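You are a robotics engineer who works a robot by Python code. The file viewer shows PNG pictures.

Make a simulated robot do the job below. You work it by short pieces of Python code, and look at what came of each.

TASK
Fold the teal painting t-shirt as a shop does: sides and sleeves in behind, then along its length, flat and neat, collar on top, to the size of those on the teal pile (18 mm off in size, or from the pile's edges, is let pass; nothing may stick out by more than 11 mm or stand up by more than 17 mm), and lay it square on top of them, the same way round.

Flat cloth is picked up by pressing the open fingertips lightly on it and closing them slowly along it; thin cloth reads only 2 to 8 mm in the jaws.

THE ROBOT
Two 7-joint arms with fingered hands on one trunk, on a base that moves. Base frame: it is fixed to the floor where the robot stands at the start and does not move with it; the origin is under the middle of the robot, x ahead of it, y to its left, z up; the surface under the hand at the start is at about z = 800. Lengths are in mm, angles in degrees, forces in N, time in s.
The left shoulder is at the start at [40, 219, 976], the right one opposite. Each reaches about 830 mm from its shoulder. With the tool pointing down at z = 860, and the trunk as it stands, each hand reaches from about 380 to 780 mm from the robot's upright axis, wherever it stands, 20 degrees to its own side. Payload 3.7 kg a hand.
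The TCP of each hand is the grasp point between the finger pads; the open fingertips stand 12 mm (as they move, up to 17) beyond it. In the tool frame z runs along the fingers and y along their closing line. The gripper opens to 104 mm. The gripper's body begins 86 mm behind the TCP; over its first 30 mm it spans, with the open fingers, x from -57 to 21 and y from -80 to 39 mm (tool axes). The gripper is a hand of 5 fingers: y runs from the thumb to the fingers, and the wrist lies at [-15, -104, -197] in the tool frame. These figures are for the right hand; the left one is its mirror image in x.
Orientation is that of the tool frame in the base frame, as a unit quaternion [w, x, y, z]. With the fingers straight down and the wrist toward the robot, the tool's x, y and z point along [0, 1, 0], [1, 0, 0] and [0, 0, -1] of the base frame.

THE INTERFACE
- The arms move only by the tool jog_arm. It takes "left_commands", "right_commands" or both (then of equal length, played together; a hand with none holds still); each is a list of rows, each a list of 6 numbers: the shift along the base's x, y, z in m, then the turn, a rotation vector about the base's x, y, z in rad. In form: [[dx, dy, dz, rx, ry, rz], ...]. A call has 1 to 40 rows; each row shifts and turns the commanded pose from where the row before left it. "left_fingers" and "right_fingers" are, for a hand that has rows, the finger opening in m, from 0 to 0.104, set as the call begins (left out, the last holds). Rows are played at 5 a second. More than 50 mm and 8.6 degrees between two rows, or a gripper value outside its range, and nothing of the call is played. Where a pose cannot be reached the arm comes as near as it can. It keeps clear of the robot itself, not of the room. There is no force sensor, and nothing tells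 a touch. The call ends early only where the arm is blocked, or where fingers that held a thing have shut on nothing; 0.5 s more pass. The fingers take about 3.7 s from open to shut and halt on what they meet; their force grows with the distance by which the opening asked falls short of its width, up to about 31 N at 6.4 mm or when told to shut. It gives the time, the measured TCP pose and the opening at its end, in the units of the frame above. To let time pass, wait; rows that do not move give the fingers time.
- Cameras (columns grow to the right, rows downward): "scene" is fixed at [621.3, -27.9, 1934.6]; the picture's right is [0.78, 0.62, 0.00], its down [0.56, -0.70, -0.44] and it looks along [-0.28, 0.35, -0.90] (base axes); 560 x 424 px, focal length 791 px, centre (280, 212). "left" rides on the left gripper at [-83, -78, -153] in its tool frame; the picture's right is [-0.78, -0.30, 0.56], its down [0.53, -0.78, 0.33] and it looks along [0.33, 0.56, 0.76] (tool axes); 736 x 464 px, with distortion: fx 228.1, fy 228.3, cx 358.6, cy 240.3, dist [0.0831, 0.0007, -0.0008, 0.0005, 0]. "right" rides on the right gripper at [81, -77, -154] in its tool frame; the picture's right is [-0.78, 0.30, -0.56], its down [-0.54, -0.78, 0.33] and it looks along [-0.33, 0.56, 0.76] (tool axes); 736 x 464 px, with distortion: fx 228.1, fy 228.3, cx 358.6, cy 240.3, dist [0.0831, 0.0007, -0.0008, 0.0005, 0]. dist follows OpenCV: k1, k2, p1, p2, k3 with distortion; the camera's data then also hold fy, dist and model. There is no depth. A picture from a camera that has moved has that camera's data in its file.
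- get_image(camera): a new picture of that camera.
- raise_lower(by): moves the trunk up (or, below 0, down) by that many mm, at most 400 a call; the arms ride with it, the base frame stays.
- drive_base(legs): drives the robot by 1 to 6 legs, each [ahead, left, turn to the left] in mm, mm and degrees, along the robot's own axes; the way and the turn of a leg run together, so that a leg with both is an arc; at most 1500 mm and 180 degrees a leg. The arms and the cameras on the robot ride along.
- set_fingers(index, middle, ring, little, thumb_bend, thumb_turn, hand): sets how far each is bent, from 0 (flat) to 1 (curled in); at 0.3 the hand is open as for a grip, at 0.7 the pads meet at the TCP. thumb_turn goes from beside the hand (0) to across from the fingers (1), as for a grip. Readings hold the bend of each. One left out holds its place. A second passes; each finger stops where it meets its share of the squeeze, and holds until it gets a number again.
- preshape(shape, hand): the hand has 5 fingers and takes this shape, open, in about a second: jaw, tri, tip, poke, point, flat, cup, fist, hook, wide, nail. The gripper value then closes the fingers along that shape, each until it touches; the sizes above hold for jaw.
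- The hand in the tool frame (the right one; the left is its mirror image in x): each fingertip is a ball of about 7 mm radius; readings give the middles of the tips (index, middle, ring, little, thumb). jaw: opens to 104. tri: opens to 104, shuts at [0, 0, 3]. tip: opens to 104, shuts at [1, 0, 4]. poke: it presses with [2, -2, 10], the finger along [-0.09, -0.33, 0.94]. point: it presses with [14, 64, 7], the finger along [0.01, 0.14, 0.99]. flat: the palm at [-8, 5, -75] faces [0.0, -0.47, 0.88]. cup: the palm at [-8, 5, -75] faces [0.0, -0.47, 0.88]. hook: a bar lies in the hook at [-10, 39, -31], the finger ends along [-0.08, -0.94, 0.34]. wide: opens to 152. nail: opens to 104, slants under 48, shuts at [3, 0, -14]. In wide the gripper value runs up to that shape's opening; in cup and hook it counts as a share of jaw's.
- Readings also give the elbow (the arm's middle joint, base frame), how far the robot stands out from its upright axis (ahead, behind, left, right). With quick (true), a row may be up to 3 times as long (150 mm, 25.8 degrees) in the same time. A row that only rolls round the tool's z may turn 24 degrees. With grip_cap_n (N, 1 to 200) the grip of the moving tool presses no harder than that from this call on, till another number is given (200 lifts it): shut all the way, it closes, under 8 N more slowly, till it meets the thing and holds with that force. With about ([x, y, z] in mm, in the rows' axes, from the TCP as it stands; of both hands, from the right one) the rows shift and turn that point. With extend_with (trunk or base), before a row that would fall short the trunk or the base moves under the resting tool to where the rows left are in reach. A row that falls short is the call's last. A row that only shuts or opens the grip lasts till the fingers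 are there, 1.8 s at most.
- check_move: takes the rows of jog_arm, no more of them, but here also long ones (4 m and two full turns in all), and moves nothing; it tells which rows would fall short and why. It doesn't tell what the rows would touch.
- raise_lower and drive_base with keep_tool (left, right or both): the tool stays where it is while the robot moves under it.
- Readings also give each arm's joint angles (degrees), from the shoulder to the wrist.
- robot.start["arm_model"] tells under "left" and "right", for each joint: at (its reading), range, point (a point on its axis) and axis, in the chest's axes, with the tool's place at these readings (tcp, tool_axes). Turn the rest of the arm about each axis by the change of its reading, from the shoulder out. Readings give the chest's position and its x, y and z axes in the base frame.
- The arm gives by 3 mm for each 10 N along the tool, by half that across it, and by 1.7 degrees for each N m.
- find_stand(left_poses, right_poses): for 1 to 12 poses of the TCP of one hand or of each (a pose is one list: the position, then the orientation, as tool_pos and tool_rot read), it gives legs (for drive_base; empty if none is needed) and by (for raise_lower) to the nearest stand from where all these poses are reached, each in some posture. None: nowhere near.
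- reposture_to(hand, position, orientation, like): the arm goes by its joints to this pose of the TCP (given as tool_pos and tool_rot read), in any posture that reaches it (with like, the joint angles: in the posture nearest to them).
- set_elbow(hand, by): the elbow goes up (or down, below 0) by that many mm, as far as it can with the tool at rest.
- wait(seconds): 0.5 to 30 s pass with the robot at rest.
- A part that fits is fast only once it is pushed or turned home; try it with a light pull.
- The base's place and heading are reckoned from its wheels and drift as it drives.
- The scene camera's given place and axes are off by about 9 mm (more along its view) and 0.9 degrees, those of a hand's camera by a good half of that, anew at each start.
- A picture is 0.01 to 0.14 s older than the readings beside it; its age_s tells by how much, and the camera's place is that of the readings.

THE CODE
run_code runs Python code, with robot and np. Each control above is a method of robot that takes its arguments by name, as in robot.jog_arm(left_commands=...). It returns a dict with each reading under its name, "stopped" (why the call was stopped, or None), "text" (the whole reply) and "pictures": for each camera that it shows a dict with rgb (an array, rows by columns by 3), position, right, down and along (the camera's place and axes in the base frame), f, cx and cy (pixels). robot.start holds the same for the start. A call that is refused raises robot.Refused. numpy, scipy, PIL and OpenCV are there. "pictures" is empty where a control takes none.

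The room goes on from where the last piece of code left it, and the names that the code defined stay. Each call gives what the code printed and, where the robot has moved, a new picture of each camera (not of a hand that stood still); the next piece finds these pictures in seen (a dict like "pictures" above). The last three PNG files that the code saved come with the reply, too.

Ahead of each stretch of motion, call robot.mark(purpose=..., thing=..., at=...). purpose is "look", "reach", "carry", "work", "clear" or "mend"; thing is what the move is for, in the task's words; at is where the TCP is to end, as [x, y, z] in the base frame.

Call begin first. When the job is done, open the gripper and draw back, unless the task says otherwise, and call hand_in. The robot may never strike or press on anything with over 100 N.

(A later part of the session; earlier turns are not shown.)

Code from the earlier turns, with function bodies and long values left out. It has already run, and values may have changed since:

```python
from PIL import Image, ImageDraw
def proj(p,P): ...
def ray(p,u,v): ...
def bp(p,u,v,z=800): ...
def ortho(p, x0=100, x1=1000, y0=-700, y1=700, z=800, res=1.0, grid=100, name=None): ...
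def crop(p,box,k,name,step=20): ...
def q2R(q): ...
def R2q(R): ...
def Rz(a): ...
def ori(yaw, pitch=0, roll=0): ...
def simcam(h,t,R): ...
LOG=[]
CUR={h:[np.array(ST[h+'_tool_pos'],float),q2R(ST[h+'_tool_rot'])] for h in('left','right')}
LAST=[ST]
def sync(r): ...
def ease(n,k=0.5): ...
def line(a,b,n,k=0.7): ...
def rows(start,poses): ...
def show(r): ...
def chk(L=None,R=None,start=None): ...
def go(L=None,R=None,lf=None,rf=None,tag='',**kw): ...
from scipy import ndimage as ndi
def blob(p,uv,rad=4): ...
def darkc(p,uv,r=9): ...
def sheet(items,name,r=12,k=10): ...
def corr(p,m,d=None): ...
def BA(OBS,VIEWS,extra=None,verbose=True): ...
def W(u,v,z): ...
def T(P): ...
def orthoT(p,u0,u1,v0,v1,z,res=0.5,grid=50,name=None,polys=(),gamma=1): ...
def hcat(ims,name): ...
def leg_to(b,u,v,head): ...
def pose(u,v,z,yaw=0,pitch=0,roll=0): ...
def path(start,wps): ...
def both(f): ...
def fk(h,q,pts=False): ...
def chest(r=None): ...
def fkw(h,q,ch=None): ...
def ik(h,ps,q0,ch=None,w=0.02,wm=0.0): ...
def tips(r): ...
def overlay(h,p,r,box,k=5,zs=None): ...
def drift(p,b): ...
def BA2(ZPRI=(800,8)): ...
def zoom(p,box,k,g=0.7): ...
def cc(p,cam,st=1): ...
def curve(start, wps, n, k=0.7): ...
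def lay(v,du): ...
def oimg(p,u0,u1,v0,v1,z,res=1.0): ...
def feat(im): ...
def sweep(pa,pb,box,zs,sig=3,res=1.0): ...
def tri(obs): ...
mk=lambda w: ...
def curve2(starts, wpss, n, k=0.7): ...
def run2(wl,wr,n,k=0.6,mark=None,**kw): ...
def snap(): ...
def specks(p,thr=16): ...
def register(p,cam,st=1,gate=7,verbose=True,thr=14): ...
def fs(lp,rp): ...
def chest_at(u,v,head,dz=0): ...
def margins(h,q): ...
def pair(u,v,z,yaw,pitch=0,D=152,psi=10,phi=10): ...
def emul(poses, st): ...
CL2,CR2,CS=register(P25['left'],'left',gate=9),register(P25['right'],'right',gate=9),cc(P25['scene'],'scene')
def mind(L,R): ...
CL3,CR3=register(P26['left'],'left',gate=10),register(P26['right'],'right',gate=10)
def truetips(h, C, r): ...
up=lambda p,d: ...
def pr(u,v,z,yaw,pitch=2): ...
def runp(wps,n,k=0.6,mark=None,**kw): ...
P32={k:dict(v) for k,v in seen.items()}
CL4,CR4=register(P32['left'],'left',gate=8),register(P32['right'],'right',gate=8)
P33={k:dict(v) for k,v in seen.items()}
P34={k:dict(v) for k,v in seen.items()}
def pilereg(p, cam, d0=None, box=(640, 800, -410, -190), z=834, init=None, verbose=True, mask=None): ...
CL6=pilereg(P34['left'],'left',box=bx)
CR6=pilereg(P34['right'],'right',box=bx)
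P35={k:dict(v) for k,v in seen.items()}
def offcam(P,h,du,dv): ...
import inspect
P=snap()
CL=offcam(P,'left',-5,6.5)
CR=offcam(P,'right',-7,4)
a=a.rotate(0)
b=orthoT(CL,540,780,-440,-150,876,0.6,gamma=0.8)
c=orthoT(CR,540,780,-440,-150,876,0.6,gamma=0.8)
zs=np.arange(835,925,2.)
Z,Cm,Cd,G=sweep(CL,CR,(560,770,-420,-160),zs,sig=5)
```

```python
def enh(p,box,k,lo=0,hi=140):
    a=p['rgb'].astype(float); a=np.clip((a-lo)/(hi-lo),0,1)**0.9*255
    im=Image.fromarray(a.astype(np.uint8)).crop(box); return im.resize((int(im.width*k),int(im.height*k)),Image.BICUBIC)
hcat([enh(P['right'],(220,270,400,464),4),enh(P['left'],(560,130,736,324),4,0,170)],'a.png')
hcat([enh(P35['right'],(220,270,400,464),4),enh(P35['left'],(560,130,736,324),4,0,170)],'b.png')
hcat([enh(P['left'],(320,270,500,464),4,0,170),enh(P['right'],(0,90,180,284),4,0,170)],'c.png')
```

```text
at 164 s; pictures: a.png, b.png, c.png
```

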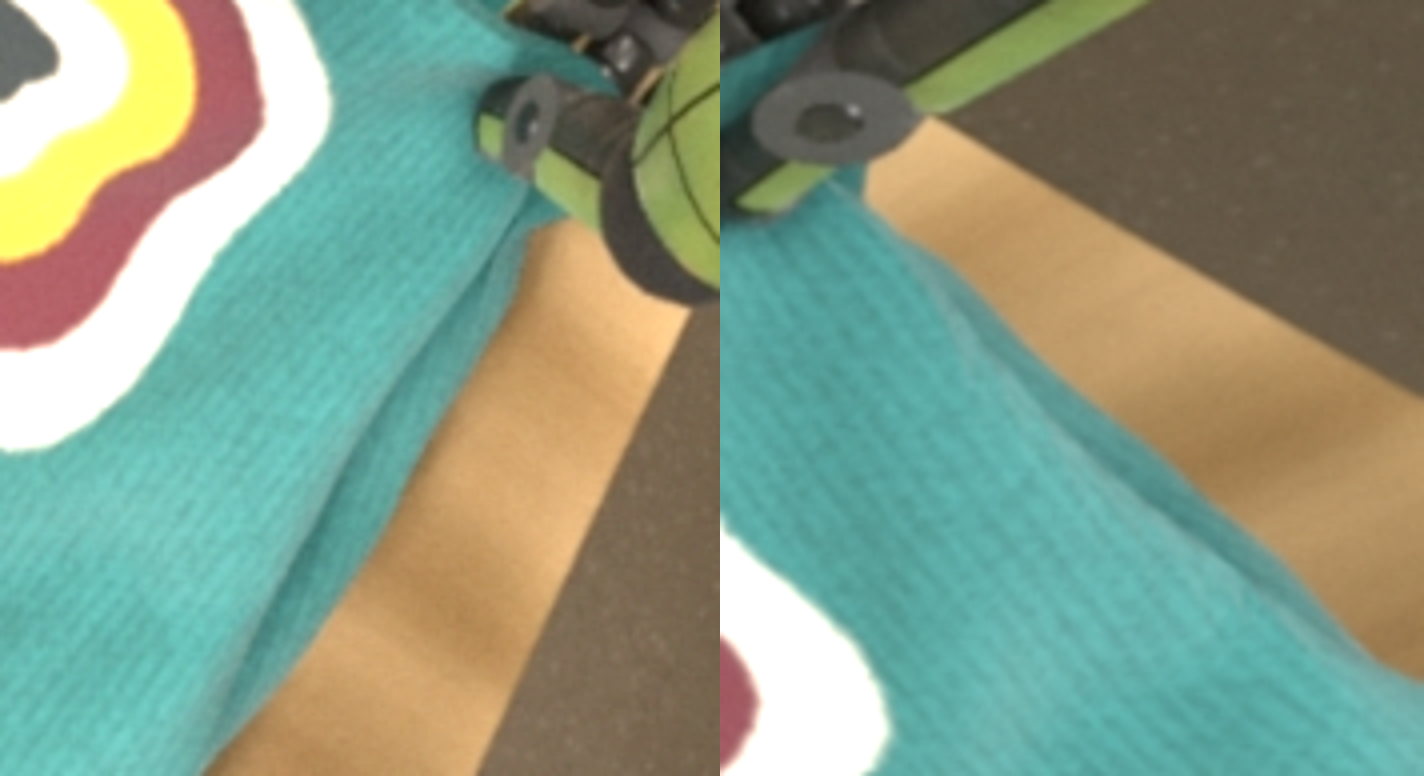

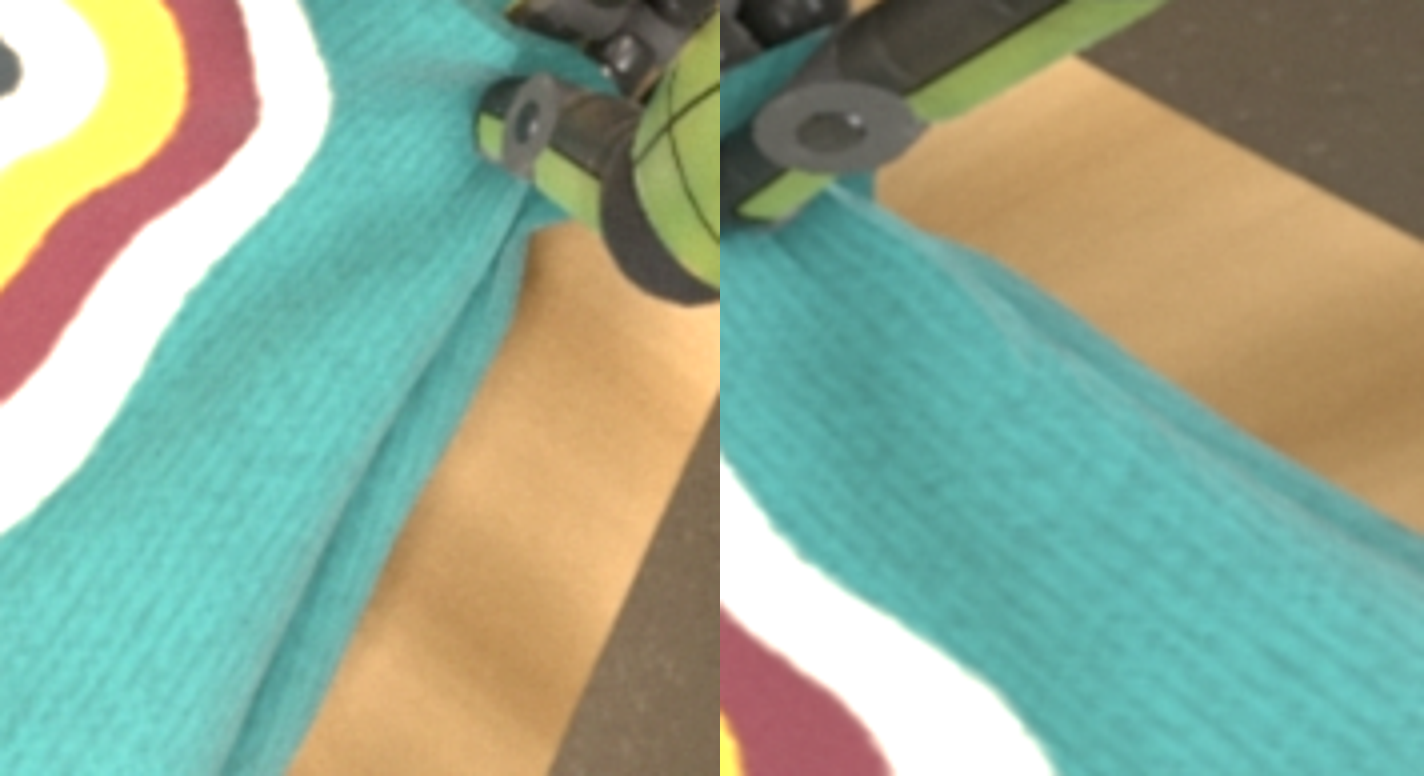

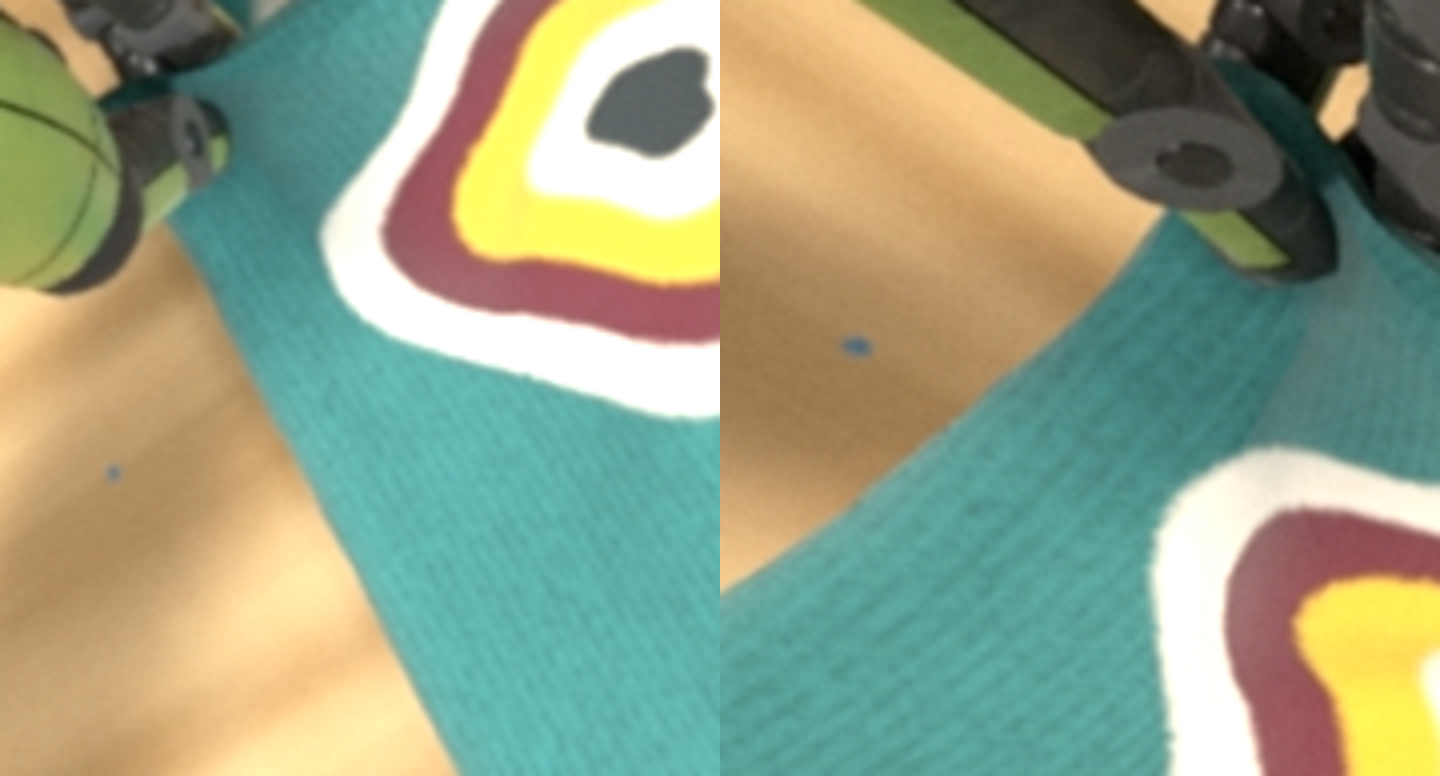

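```python
def tealm(im):
    a=im.astype(float); return (a[...,1]-a[...,0])/(a.sum(-1)+1)
def edge_v(C,u,z,v0,v1):
    vs=np.arange(v0,v1,0.5*np.sign(v1-v0)); Pn=np.array([W(u,v,z) for v in vs]); uv=proj(C,Pn)
    ok=np.all(np.isfinite(uv),1)&(uv[:,0]>0)&(uv[:,0]<735)&(uv[:,1]>0)&(uv[:,1]<463)
    t=ndi.map_coordinates(tealm(C['rgb']),[np.nan_to_num(uv[:,1]),np.nan_to_num(uv[:,0])],order=1)
    i=np.where((t<0.04)&ok)[0]
    if len(i)==0 or not ok[:i[0]].all() or i[0]==0: return np.nan
    i=i[0]; return vs[i-1]+(vs[i]-vs[i-1])*(t[i-1]-0.04)/(t[i-1]-t[i])
def stereo_edge(A,B,u,v0,v1,zs=np.arange(825,925,1.)):
    a=np.array([edge_v(A,u,z,v0,v1) for z in zs]); b=np.array([edge_v(B,u,z,v0,v1) for z in zs]); d=np.abs(a-b)
    if np.all(np.isnan(d)): return None
    i=np.nanargmin(d); return (round(a[i],1),zs[i],round(d[i],1))
A35=offcam(P35,'left',-5,6.5); B35=offcam(P35,'right',-7,4)
for nm,A,B in(('now',CL,CR),('before',A35,B35)):
    print(nm)
    for u in range(610,730,15): print(u,stereo_edge(A,B,u,-203,-130),stereo_edge(A,B,u,-385,-470))
def tl(z): return orthoT(A35,540,780,-450,-140,z,0.6,gamma=0.7),orthoT(B35,540,780,-450,-140,z,0.6,gamma=0.7)
hcat(tl(855),'a.png')
```

```text
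now
610 None (np.float64(-415.0), np.float64(842.0), np.float64(0.1))
625 None (np.float64(-416.8), np.float64(846.0), np.float64(0.0))
640 (np.float64(-173.5), np.float64(852.0), np.float64(6.4)) (np.float64(-417.2), np.float64(849.0), np.float64(0.2))
655 (np.float64(-180.0), np.float64(871.0), np.float64(0.2)) (np.float64(-415.4), np.float64(856.0), np.float64(0.1))
670 (np.float64(-183.1), np.float64(878.0), np.float64(0.0)) (np.float64(-412.1), np.float64(863.0), np.float64(0.1))
685 (np.float64(-185.8), np.float64(885.0), np.float64(0.0)) (np.float64(-410.5), np.float64(870.0), np.float64(0.0))
700 (np.float64(-189.4), np.float64(893.0), np.float64(0.1)) (np.float64(-407.7), np.float64(878.0), np.float64(0.1))
715 (np.float64(-192.9), np.float64(903.0), np.float64(0.2)) (np.float64(-401.2), np.float64(891.0), np.float64(0.1))
before
610 None None
625 None (np.float64(-418.3), np.float64(837.0), np.float64(1.3))
640 None (np.float64(-412.9), np.float64(844.0), np.float64(0.0))
655 (np.float64(-177.4), np.float64(855.0), np.float64(4.8)) (np.float64(-410.7), np.float64(847.0), np.float64(0.0))
670 (np.float64(-183.1), np.float64(867.0), np.float64(0.1)) (np.float64(-409.5), np.float64(850.0), np.float64(0.1))
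685 (np.float64(-185.6), np.float64(869.0), np.float64(0.1)) (np.float64(-407.3), np.float64(854.0), np.float64(0.0))
700 (np.float64(-189.3), np.float64(873.0), np.float64(0.2)) (np.float64(-402.5), np.float64(857.0), np.float64(0.0))
715 (np.float64(-203.0), np.float64(909.0), np.float64(0.0)) (np.float64(-406.4), np.float64(855.0), np.float64(0.0))
at 164 s; pictures: a.png
```

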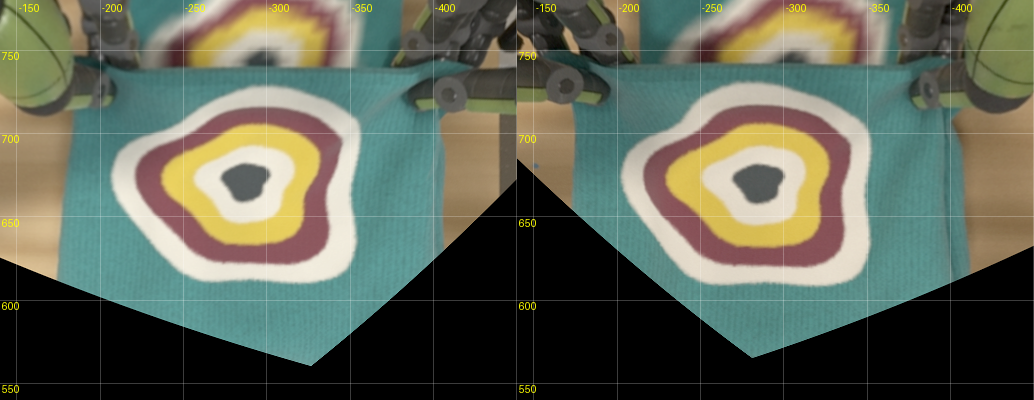

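```python
hcat([orthoT(CL3,420,700,120,480,808,0.6,gamma=0.7),orthoT(CR3,420,700,120,480,808,0.6,gamma=0.7)],'a.png')
hcat([zoom(P32['left'],(200,100,736,464),1.3),zoom(P32['right'],(0,100,536,464),1.3)],'b.png')
hcat([zoom(P34['left'],(200,100,736,464),1.3),zoom(P34['right'],(0,100,536,464),1.3)],'c.png')
```

```text
at 164 s; pictures: a.png, b.png, c.png
```

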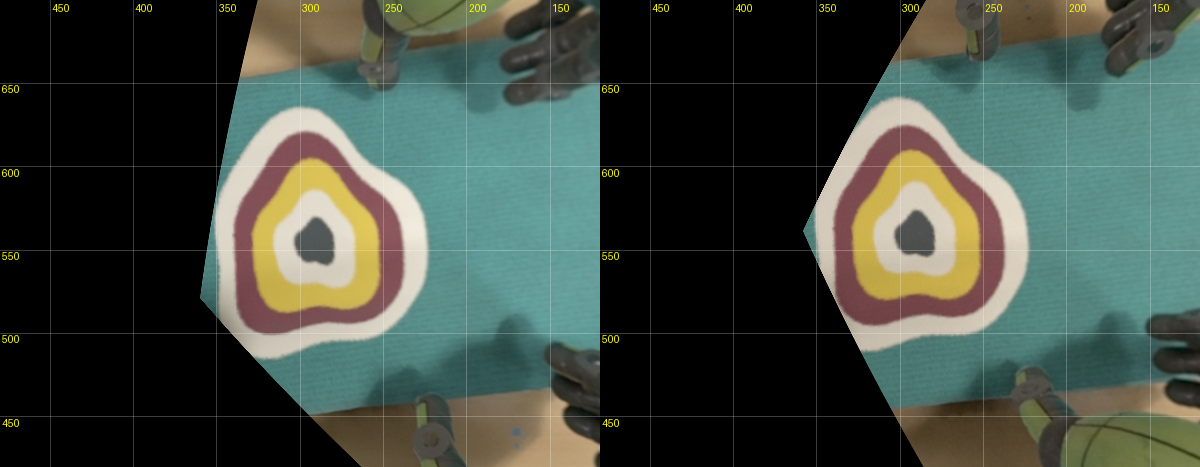

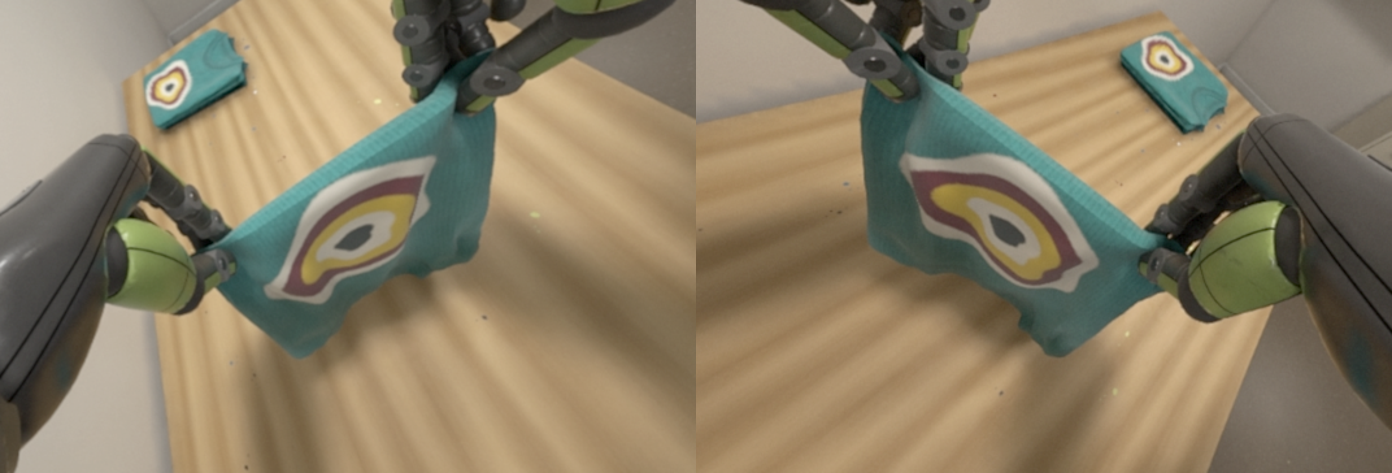

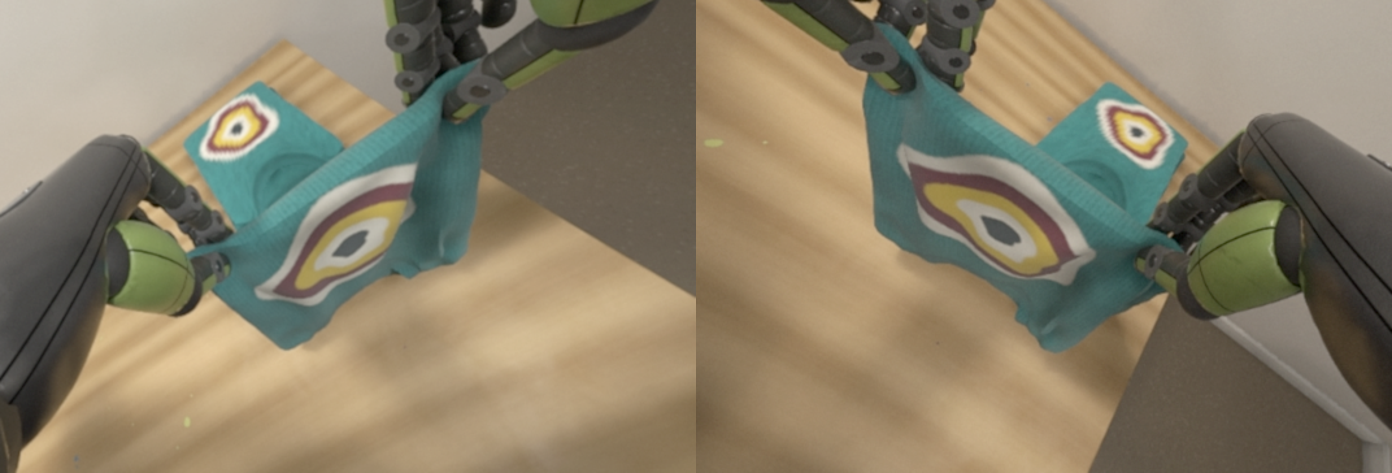

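```python
def ribdir(C,u,v,z,s=18,res=0.4):
    im=np.array(orthoT(C,u-s,u+s,v-s,v+s,z,res,grid=0)).astype(float)[...,1]
    im=im-ndi.gaussian_filter(im,6); n=im.shape[0]; w=np.hanning(im.shape[0])[:,None]*np.hanning(im.shape[1])[None]
    F=np.abs(np.fft.fftshift(np.fft.fft2(im*w,(1024,1024)))); f=np.fft.fftshift(np.fft.fftfreq(1024,res)); FU,FV=np.meshgrid(f,f,indexing='ij'); R_=np.hypot(FU,FV)
    F[(R_<1/5.5)|(R_>1/2.2)]=0; i=np.unravel_index(F.argmax(),F.shape); fu,fv=FU[i],FV[i]
    ang=(np.degrees(np.arctan2(fv,fu))+90+90)%180-90
    return round(ang,1),round(1/np.hypot(fu,fv),2),round(F.max()/np.median(F[F>0]),1)
print('flat')
for C in(CL3,CR3):
    for uv in[(640,250),(560,195),(480,270),(620,205),(510,205),(560,150)]: print(uv,ribdir(C,*uv,808))
print('P35')
for C in(A35,B35):
    for uvz in[(635,-200,860),(705,-215,872),(660,-373,858),(630,-373,855),(595,-300,853),(600,-250,853)]: print(uvz,ribdir(C,*uvz,s=15))
print('P36')
for C in(CL,CR):
    for uvz in[(640,-205,866),(660,-373,868),(630,-373,860),(605,-300,856),(615,-230,858),(610,-350,856)]: print(uvz,ribdir(C,*uvz,s=15))
```

```text
flat
(640, 250) (np.float64(-81.6), np.float64(3.52), np.float64(12.3))
(560, 195) (np.float64(-82.1), np.float64(3.33), np.float64(23.8))
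(480, 270) (np.float64(-81.2), np.float64(3.93), np.float64(22.3))
(620, 205) (np.float64(-81.9), np.float64(3.41), np.float64(23.5))
(510, 205) (np.float64(-83.0), np.float64(3.33), np.float64(25.4))
(560, 150) (np.float64(-82.0), np.float64(3.35), np.float64(28.6))
(640, 250) (np.float64(-83.5), np.float64(3.88), np.float64(21.5))
(560, 195) (np.float64(-82.6), np.float64(3.1), np.float64(20.8))
(480, 270) (np.float64(-83.4), np.float64(3.63), np.float64(18.4))
(620, 205) (np.float64(-81.9), np.float64(3.41), np.float64(23.2))
(510, 205) (np.float64(-83.3), np.float64(3.39), np.float64(22.9))
(560, 150) (np.float64(-83.3), np.float64(3.2), np.float64(21.6))
P35
(635, -200, 860) (np.float64(-3.9), np.float64(3.49), np.float64(20.3))
(705, -215, 872) (np.float64(-46.6), np.float64(5.31), np.float64(6.3))
(660, -373, 858) (np.float64(-5.0), np.float64(4.0), np.float64(16.0))
(630, -373, 855) (np.float64(-1.7), np.float64(4.14), np.float64(18.1))
(595, -300, 853) (np.float64(3.4), np.float64(3.47), np.float64(15.4))
(600, -250, 853) (np.float64(-3.1), np.float64(3.72), np.float64(19.2))
(635, -200, 860) (np.float64(49.9), np.float64(5.5), np.float64(79.9))
(705, -215, 872) (np.float64(5.2), np.float64(3.09), np.float64(7.0))
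(660, -373, 858) (np.float64(-2.3), np.float64(4.05), np.float64(12.0))
(630, -373, 855) (np.float64(0.5), np.float64(3.9), np.float64(18.3))
(595, -300, 853) (np.float64(-3.0), np.float64(3.59), np.float64(14.2))
(600, -250, 853) (np.float64(-2.7), np.float64(3.9), np.float64(13.9))
P36
(640, -205, 866) (np.float64(-1.9), np.float64(3.36), np.float64(16.5))
(660, -373, 868) (np.float64(-15.0), np.float64(3.92), np.float64(21.4))
(630, -373, 860) (np.float64(-16.5), np.float64(3.64), np.float64(18.8))
(605, -300, 856) (np.float64(3.2), np.float64(3.27), np.float64(15.3))
(615, -230, 858) (np.float64(-4.5), np.float64(3.19), np.float64(15.1))
(610, -350, 856) (np.float64(-5.4), np.float64(3.52), np.float64(18.6))
(640, -205, 866) (np.float64(2.5), np.float64(3.62), np.float64(19.2))
(660, -373, 868) (np.float64(-7.8), np.float64(3.69), np.float64(15.7))
(630, -373, 860) (np.float64(-3.5), np.float64(3.59), np.float64(16.1))
(605, -300, 856) (np.float64(-1.5), np.float64(3.53), np.float64(15.3))
(615, -230, 858) (np.float64(-5.3), np.float64(2.89), np.float64(15.3))
(610, -350, 856) (np.float64(-1.4), np.float64(3.28), np.float64(14.4))
at 164 s; pictures: none, as the robot has not moved
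```

```python
print('ridge L end',tri([(CL,(345,296)),(CR,(125,105))]))
print('ridge R end',tri([(CL,(588,138)),(CR,(373,289))]))
hcat([enh(P34['right'],(230,260,400,400),4.5,0,150),enh(P34['left'],(500,130,620,320),4,0,170)],'a.png')
hcat([enh(P33['right'],(230,260,400,400),4.5,0,170),enh(P32['right'],(230,260,400,400),4.5,0,170)],'b.png')
hcat([zoom(P32['scene'],(200,60,500,380),2.4),zoom(P33['scene'],(100,140,400,424),2.4)],'c.png')
```

```text
ridge L end (array([ 741.4, -204. ,  936.3]), [array([0.3, 0.5]), array([ 0.7, -0.5])])
ridge R end (array([ 735.2, -382.9,  941.5]), [array([-1.9, -3.2]), array([-2.3,  2.2])])
at 164 s; pictures: a.png, b.png, c.png
```

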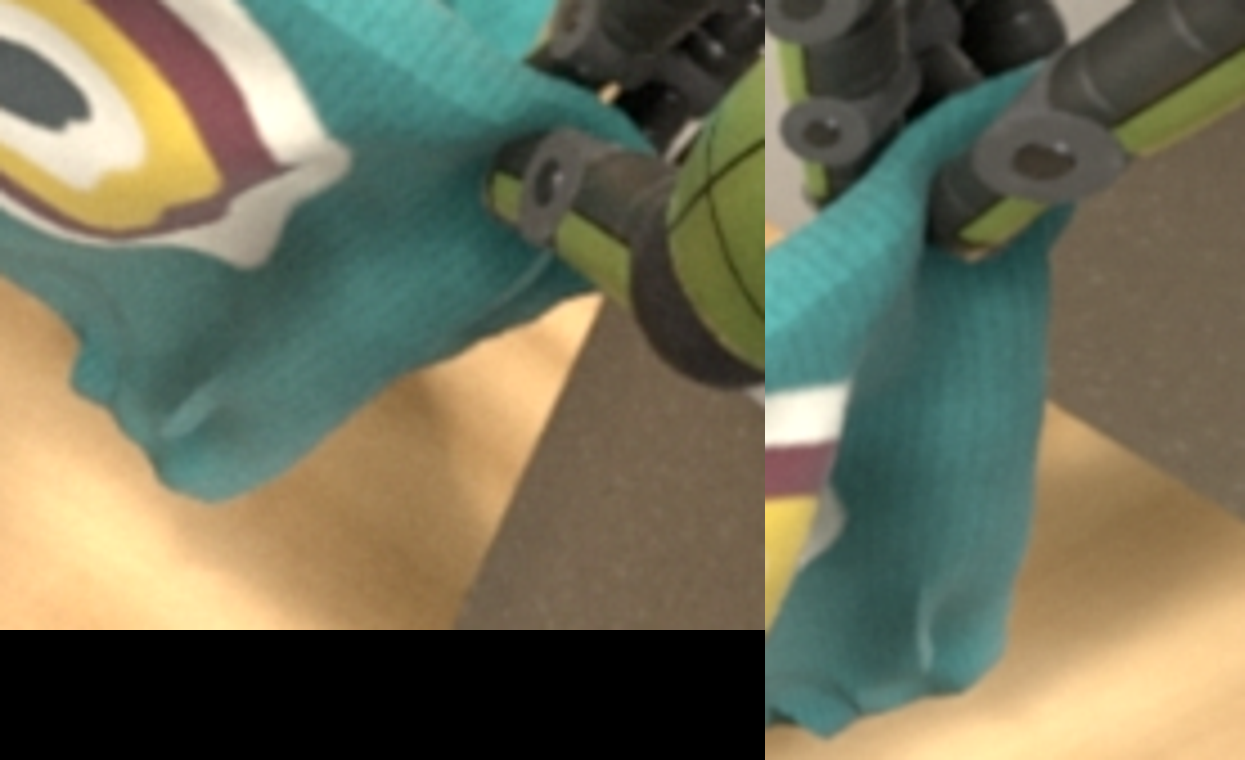

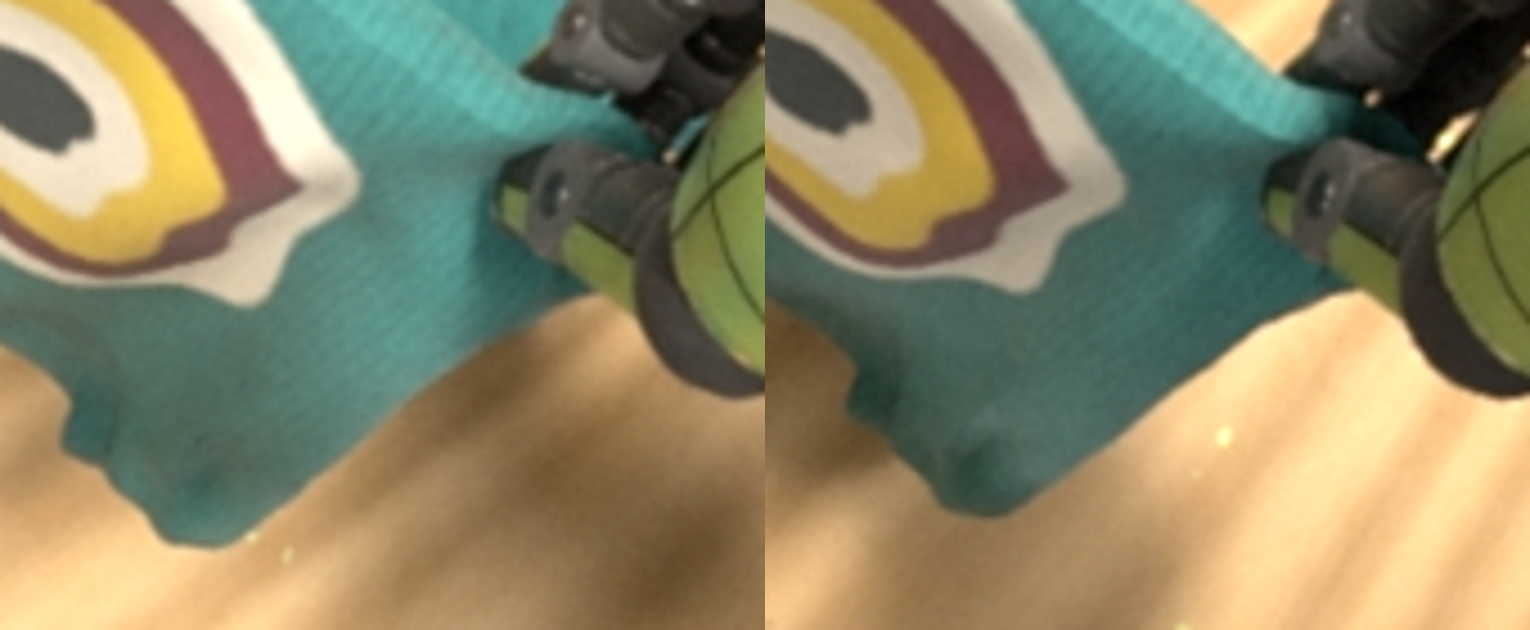

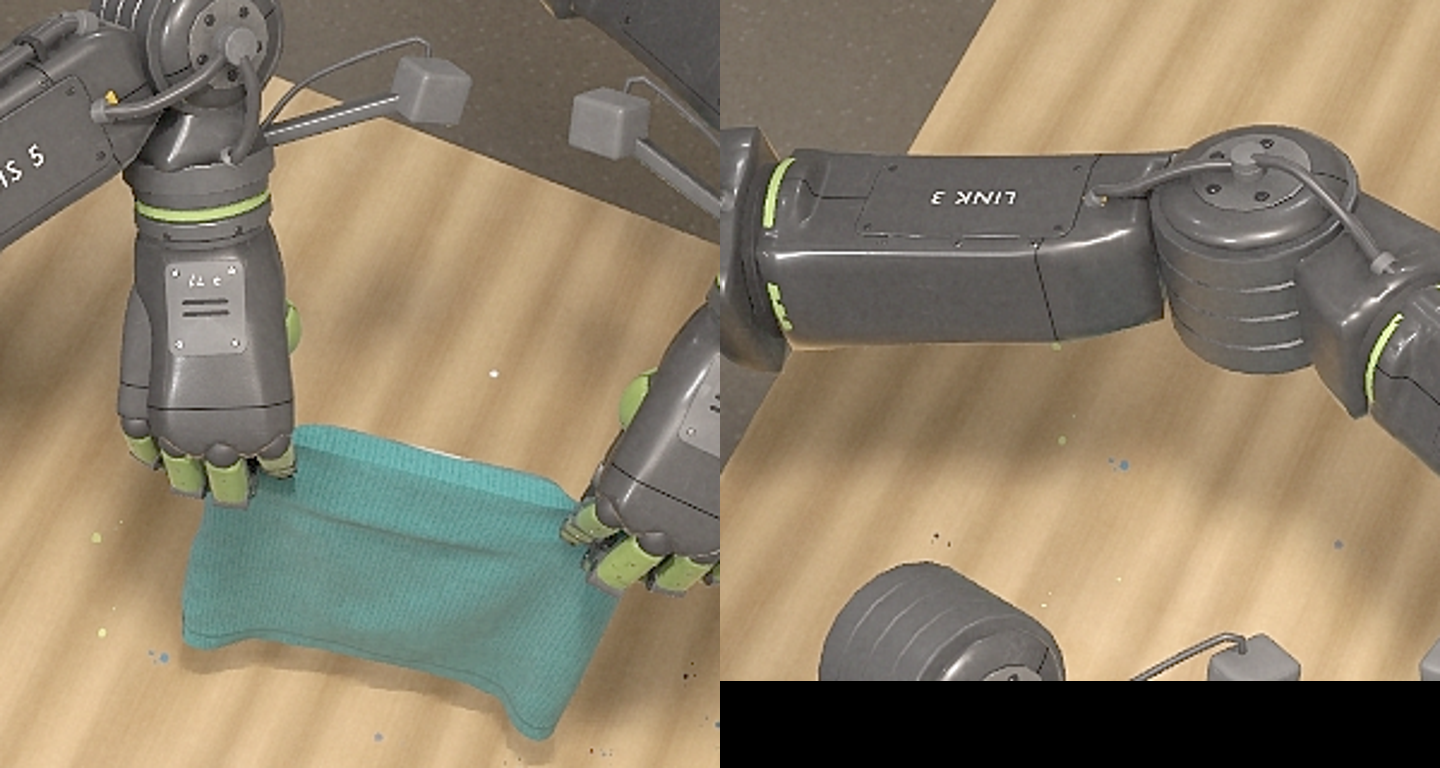

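```python
S=cc(P32['scene'],'scene')
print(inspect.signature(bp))
for z in(850,870,890):
    a=T(bp(S,200+186/2.4,60+635/2.4,z)); b=T(bp(S,200+552/2.4,60+730/2.4,z)); print(z,a.round(),b.round(),np.linalg.norm(a-b).round())
r=LOG[35][1]; print(T(np.array(r['right_tool_pos'])),T(np.array(r['left_tool_pos'])))
# top half's corners when hanging
print('R sh',tri([(CL4,(200+478/1.3,100+252/1.3)),(CR4,((1070-696)/1.3,100+352/1.3))]))
print('L sh',tri([(CL4,(200+300/1.3,100+357/1.3)),(CR4,((872-696)/1.3,100+248/1.3))]))
print('eye',tri([(CL4,darkc(CL4,(200+354/1.3,100+237/1.3))),(CR4,darkc(CR4,((1008-696)/1.3,100+230/1.3)))]))
print('R sh',tri([(CL6,(200+466/1.3,100+252/1.3)),(CR6,((1068-696)/1.3,100+346/1.3))]))
print('L sh',tri([(CL6,(200+288/1.3,100+349/1.3)),(CR6,((876-696)/1.3,100+230/1.3))]))
print('eye',tri([(CL6,darkc(CL6,(200+348/1.3,100+243/1.3))),(CR6,darkc(CR6,((998-696)/1.3,100+228/1.3)))]))
r=LOG[37][1]; print(T(np.array(r['right_tool_pos'])),T(np.array(r['left_tool_pos'])))
```

```text
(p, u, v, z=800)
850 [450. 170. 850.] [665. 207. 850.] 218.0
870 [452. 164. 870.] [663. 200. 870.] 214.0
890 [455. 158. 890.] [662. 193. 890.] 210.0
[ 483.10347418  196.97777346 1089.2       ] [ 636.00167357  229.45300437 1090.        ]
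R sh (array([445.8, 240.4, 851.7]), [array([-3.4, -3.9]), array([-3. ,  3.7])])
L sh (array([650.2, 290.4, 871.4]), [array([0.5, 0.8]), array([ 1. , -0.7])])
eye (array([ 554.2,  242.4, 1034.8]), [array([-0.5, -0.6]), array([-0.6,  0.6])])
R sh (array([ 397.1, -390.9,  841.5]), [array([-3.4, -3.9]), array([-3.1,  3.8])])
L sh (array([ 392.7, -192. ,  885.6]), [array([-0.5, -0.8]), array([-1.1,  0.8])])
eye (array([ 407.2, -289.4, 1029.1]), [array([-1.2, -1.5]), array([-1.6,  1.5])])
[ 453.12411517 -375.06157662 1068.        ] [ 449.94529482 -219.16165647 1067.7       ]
at 164 s; pictures: none, as the robot has not moved
```

```python
def chk(wps,n=12):
    ps_=[pr(*w) for w in wps]
    L,R=curve2([CUR['left'],CUR['right']],[[p[0] for p in ps_],[p[1] for p in ps_]],n,0.6)
    c=robot.check_move(left_commands=rows(CUR['left'],L),right_commands=rows(CUR['right'],R)); print(c['text'][:600])
chk([(778,-299,912,-1,-10),(795,-299,890,-2,-6),(802,-299,868,-2,-4)])
chk([(778,-299,912,-1,-10),(795,-299,890,-2,-6),(802,-299,868,-2,-4),(826,-299,868,-2,18),(800,-299,930,-2,15)],24)
# forward-most hand points
def front(w,op=0):
    out=[]
    for (p,Rm),s in zip(pr(*w),(-1,1)):
        pts=[[x*s,41,z] for x in(-57,21) for z in(-86,-100)]+[[x*s,32+op*0.3,-35] for x in(-52,14)]+[[x*s,15+op/2,3] for x in(-45,10)]
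        out.append(np.round([T(p+Rm@np.array(q))[0]-7 for q in pts]).max())
    return out
for w,op in(((778,-299,912,-1,-10),0),((802,-299,868,-2,-4),0),((802,-299,868,-2,-8),0),((826,-299,868,-2,18),24),((815,-299,868,-2,8),24)): print(w,front(w,op))
```

```text
every row is in reach
left fingertips at the last pose, as now bent (base frame): [[836.0, -27.0, 865.0], [838.0, -12.0, 862.0], [833.0, 8.0, 862.0], [834.0, 25.0, 872.0], [821.0, -17.0, 865.0]]
right fingertips at the last pose, as now bent (base frame): [[865.0, -167.0, 865.0], [868.0, -184.0, 863.0], [875.0, -199.0, 863.0], [885.0, -214.0, 872.0], [850.0, -176.0, 868.0]]
every row is in reach
left fingertips at the last pose, as now bent (base frame): [[835.0, -27.0, 928.0], [838.0, -12.0, 927.0], [832.0, 8.0, 926.0], [830.0, 24.0, 937.0], [820.0, -18.0, 924.0]]
right fingertips at the last pose, as now bent (base frame): [[864.0, -168.0, 927.0], [868.0, -184.0, 925.0], [875.0, -199.0, 927.0], [881.0, -215.0, 937.0], [849.0, -176.0, 924.0]]
(778, -299, 912, -1, -10) [np.float64(841.0), np.float64(836.0)]
(802, -299, 868, -2, -4) [np.float64(859.0), np.float64(849.0)]
(802, -299, 868, -2, -8) [np.float64(865.0), np.float64(855.0)]
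(826, -299, 868, -2, 18) [np.float64(861.0), np.float64(852.0)]
(815, -299, 868, -2, 8) [np.float64(857.0), np.float64(848.0)]
at 164 s; pictures: scene
```

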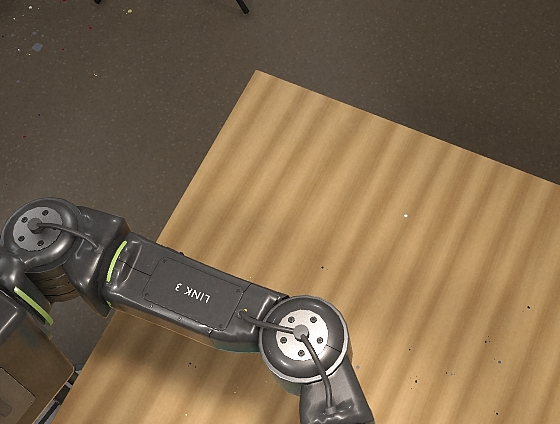

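```python
r=runp([(778,-299,914,-1,-12)],8,mark=('carry','teal painting t-shirt'),tag='lay3c')
def look(z=836,box=(520,880,-450,-140),name='o.png',res=0.6):
    global P,CL,CR
    P=snap(); CL=offcam(P,'left',-5,6.5); CR=offcam(P,'right',-7,4)
    hcat([orthoT(CL,*box,z,res,gamma=0.8),orthoT(CR,*box,z,res,gamma=0.8)],name)
look(); P37=P
def eye(g):
    return tri([(C,darkc(C,proj(C,W(*g)),12)) for C in(CL,CR)])
print(eye((712,-290,876)))
```

```text
t 165.4 stopped None base [167.4, -99.1, 4.6] chest [171.9, -101.8, 1082.7]
  left [809.1, -24.8, 913.7] [-0.003, 0.676, 0.724, -0.14] w 0.0 j [96.5, 11.5, -94.7, 54.8, 86.5, -65.8, 47.9] elb [497.9, 190.1, 1117.1]
  right [845.0, -179.1, 913.1] [-0.137, 0.555, 0.82, -0.032] w 0.0 j [93.3, 19.3, -88.0, 43.4, 96.5, -67.9, 9.7] elb [538.0, -375.9, 1101.9]
   err left [-0.4  0.1 -0.3]   err right [ 0.  -0.2 -0.9]
left tcp [ 779.1 -219.8  913.7] bend [0.7, 0.7, 0.71, 0.72, 0.67, 1.0] 
   tool [[-6.8, 3.3, 3.8], [8.5, 6.5, 4.0], [28.6, 0.3, 1.1], [43.3, 1.8, -11.7], [2.3, -11.8, 2.8]] 
   lowest z [903.6 899.9 900.3 909.6 906. ]
right tcp [ 776.6 -378.2  913.1] bend [0.71, 0.72, 0.72, 0.72, 0.62, 0.99] 
   tool [[5.6, 1.1, 4.0], [-10.0, -2.0, 3.5], [-26.5, -0.9, -0.2], [-43.3, 1.0, -11.6], [4.0, -16.1, 1.9]] 
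   lowest z [903.1 901.3 901.5 908.8 908.3]
(array([ 712.9, -288.6,  876.5]), [array([0.2, 0.3]), array([ 0.3, -0.3])])
at 166 s; pictures: scene, right, left, o.png
```

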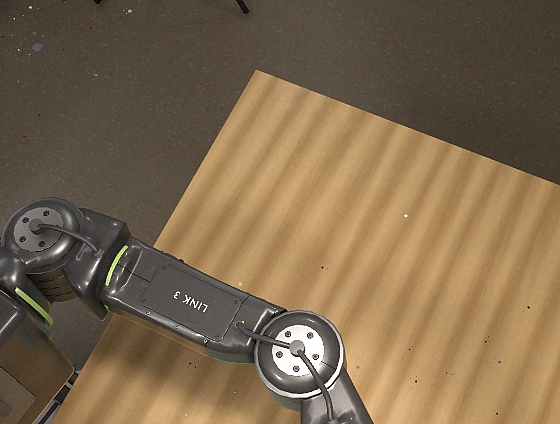

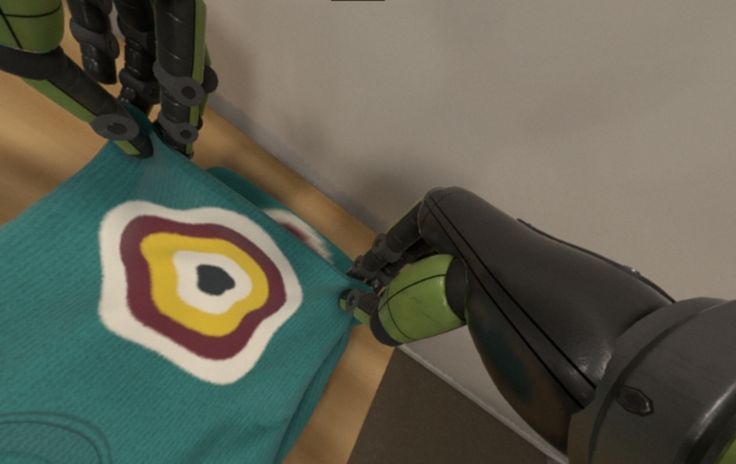

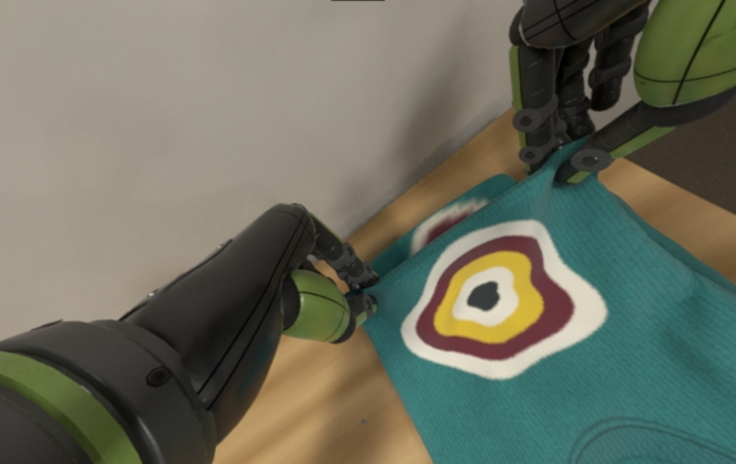

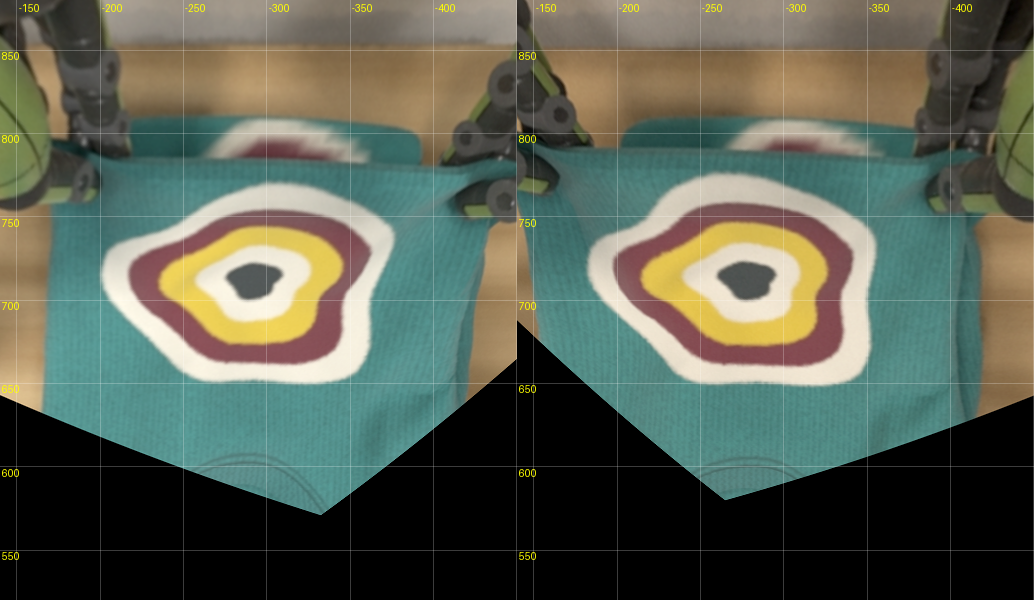

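```python
r=runp([(796,-299,899,-1.7,-7),(803,-299,871,-2,-2)],10,mark=('carry','teal painting t-shirt'),tag='lay3d')
look(850); P38=P
print(eye((731,-290,856)))
for u in range(650,780,15): print(u,stereo_edge(CL,CR,u,-203,-130),stereo_edge(CL,CR,u,-385,-470))
```

```text
t 168.1 stopped None base [167.4, -99.1, 4.7] chest [171.9, -101.4, 1083.8]
  left [834.4, -18.6, 870.6] [0.047, 0.69, 0.719, -0.071] w 0.0 j [93.1, 13.0, -99.8, 59.0, 76.0, -53.3, 54.2] elb [496.9, 198.9, 1098.0]
  right [868.5, -172.6, 870.3] [-0.079, 0.558, 0.826, 0.03] w 0.0 j [88.7, 22.4, -90.7, 50.0, 91.7, -52.4, 13.0] elb [535.1, -393.0, 1077.0]
   err left [-0.7 -0.  -0.4]   err right [ 0.6  0.5 -0.7]
left tcp [ 805.1 -219.9  870.6] bend [0.7, 0.7, 0.71, 0.72, 0.67, 1.0] 
   tool [[-6.8, 3.3, 3.8], [8.5, 6.5, 4.0], [28.6, 0.3, 1.1], [43.3, 1.8, -11.7], [2.3, -11.8, 2.8]] 
   lowest z [860.9 858.  857.8 867.9 860.9]
right tcp [ 800.9 -377.6  870.3] bend [0.71, 0.72, 0.72, 0.72, 0.62, 0.99] 
   tool [[5.6, 1.1, 4.0], [-10.0, -2.0, 3.5], [-26.5, -0.9, -0.2], [-43.3, 1.0, -11.6], [4.0, -15.5, 1.8]] 
   lowest z [860.2 858.3 859.2 867.6 862.8]
(array([ 731.4, -288.9,  856.6]), [array([-0.1, -0.2]), array([-0.2,  0.1])])
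650 None None
665 None None
680 None None
695 None None
710 None None
725 None (np.float64(-408.6), np.float64(846.0), np.float64(0.0))
740 (np.float64(-190.1), np.float64(880.0), np.float64(8.1)) (np.float64(-406.6), np.float64(848.0), np.float64(0.2))
755 (np.float64(-185.3), np.float64(863.0), np.float64(0.2)) (np.float64(-403.3), np.float64(847.0), np.float64(0.1))
770 (np.float64(-188.9), np.float64(858.0), np.float64(0.0)) (np.float64(-400.5), np.float64(845.0), np.float64(0.1))
at 168 s; pictures: scene, right, left, o.png
```

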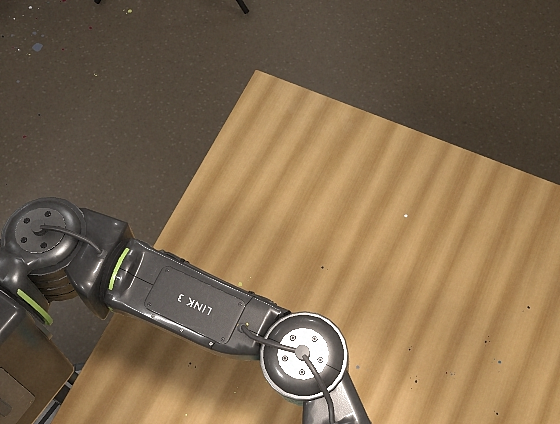

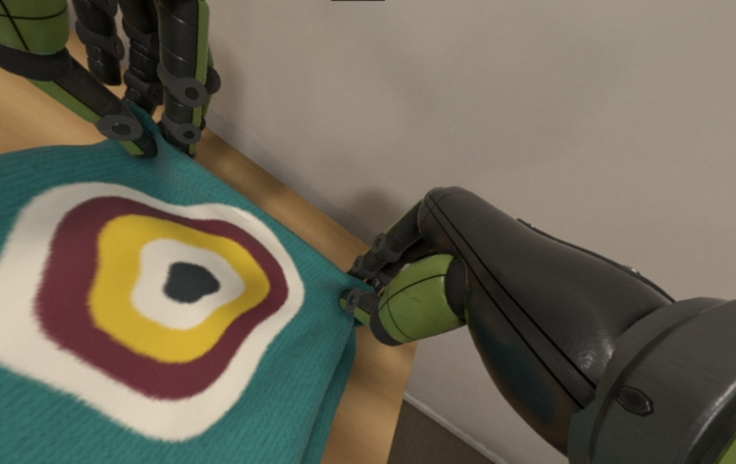

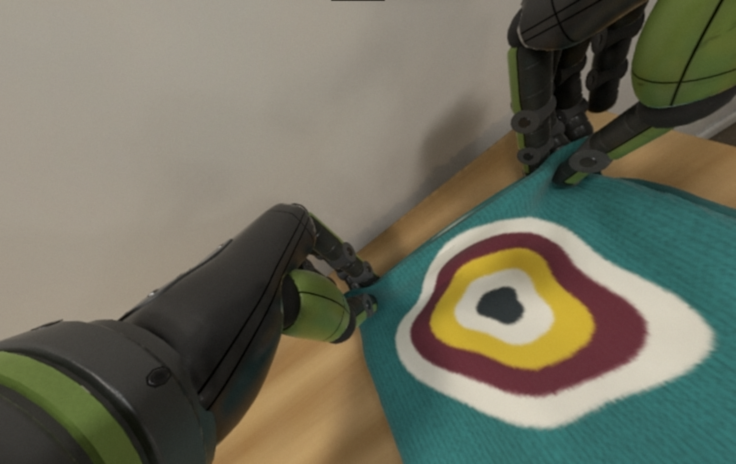

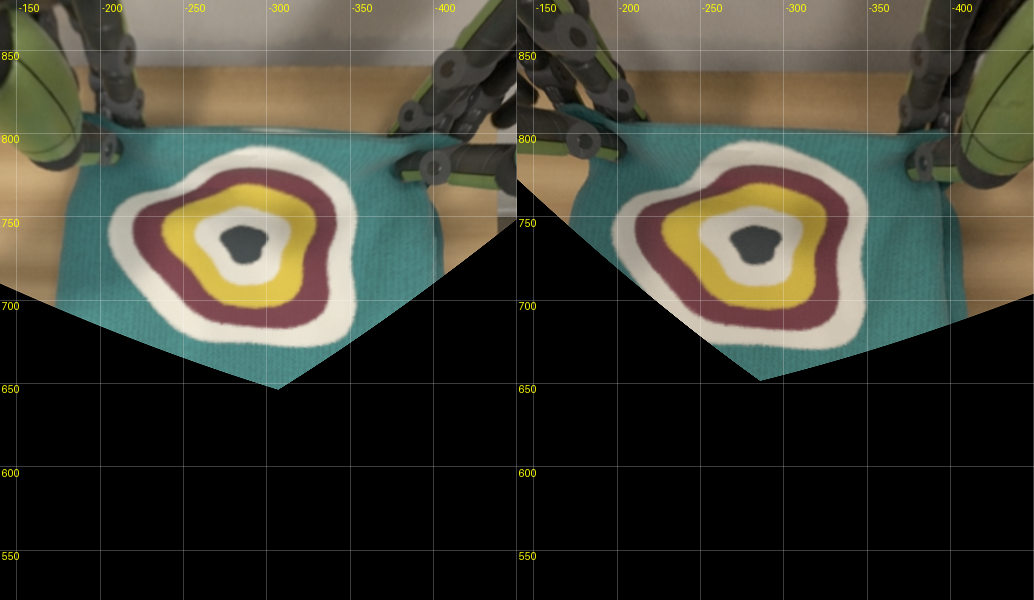

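```python
w=[pr(803,-299,870,-2,-2),pr(812,-299,868,-2,8),pr(823,-299,869,-2,18)]
L,R=curve2([CUR['left'],CUR['right']],[[p[0] for p in w[1:]],[p[1] for p in w[1:]]],10,0.6)
L=[w[0][0]]*3+L; R=[w[0][1]]*3+R
c=robot.check_move(left_commands=rows(CUR['left'],L),right_commands=rows(CUR['right'],R)); print(c['text'][:80])
robot.mark(purpose='work',thing='teal painting t-shirt',at=R[-1][0].round().tolist())
r=go(L,R,lf=24,rf=24,tag='rel3'); tips(r)
look(850,box=(640,880,-450,-140)); P39=P
```

```text
every row is in reach
left fingertips at the last pose, as now bent (base frame)
t 171.2 stopped None base [167.4, -99.1, 4.6] chest [171.2, -101.7, 1085.0]
  left [853.1, -14.0, 868.9] [0.141, 0.694, 0.702, 0.076] w 25.1 j [93.0, 16.8, -107.1, 72.5, 43.0, -45.7, 81.5] elb [492.2, 219.0, 1096.1]
  right [887.1, -168.9, 868.9] [0.042, 0.543, 0.824, 0.154] w 25.1 j [86.2, 30.7, -95.0, 66.9, 67.8, -30.0, 33.6] elb [520.2, -437.0, 1064.9]
   err left [-1.4 -0.3 -0.1]   err right [-0.2 -0.6 -0.1]
left tcp [ 824.4 -220.   868.9] bend [0.61, 0.6, 0.61, 0.61, 0.61, 1.0] 
   tool [[-6.1, 18.6, 2.4], [11.3, 19.8, 4.1], [27.1, 19.1, -0.7], [43.1, 20.6, -12.0], [0.0, -19.7, 3.2]] 
   lowest z [865.8 863.  865.8 875.5 852.9]
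right tcp [ 819.9 -378.5  868.9] bend [0.61, 0.61, 0.61, 0.61, 0.61, 1.0] 
   tool [[5.9, 19.3, 4.7], [-11.1, 19.0, 4.3], [-28.0, 19.4, -0.1], [-42.8, 20.3, -11.4], [0.2, -19.6, 2.7]] 
   lowest z [863.8 862.4 865.1 874.6 853.5]
at 172 s; pictures: scene, right, left, o.png
```

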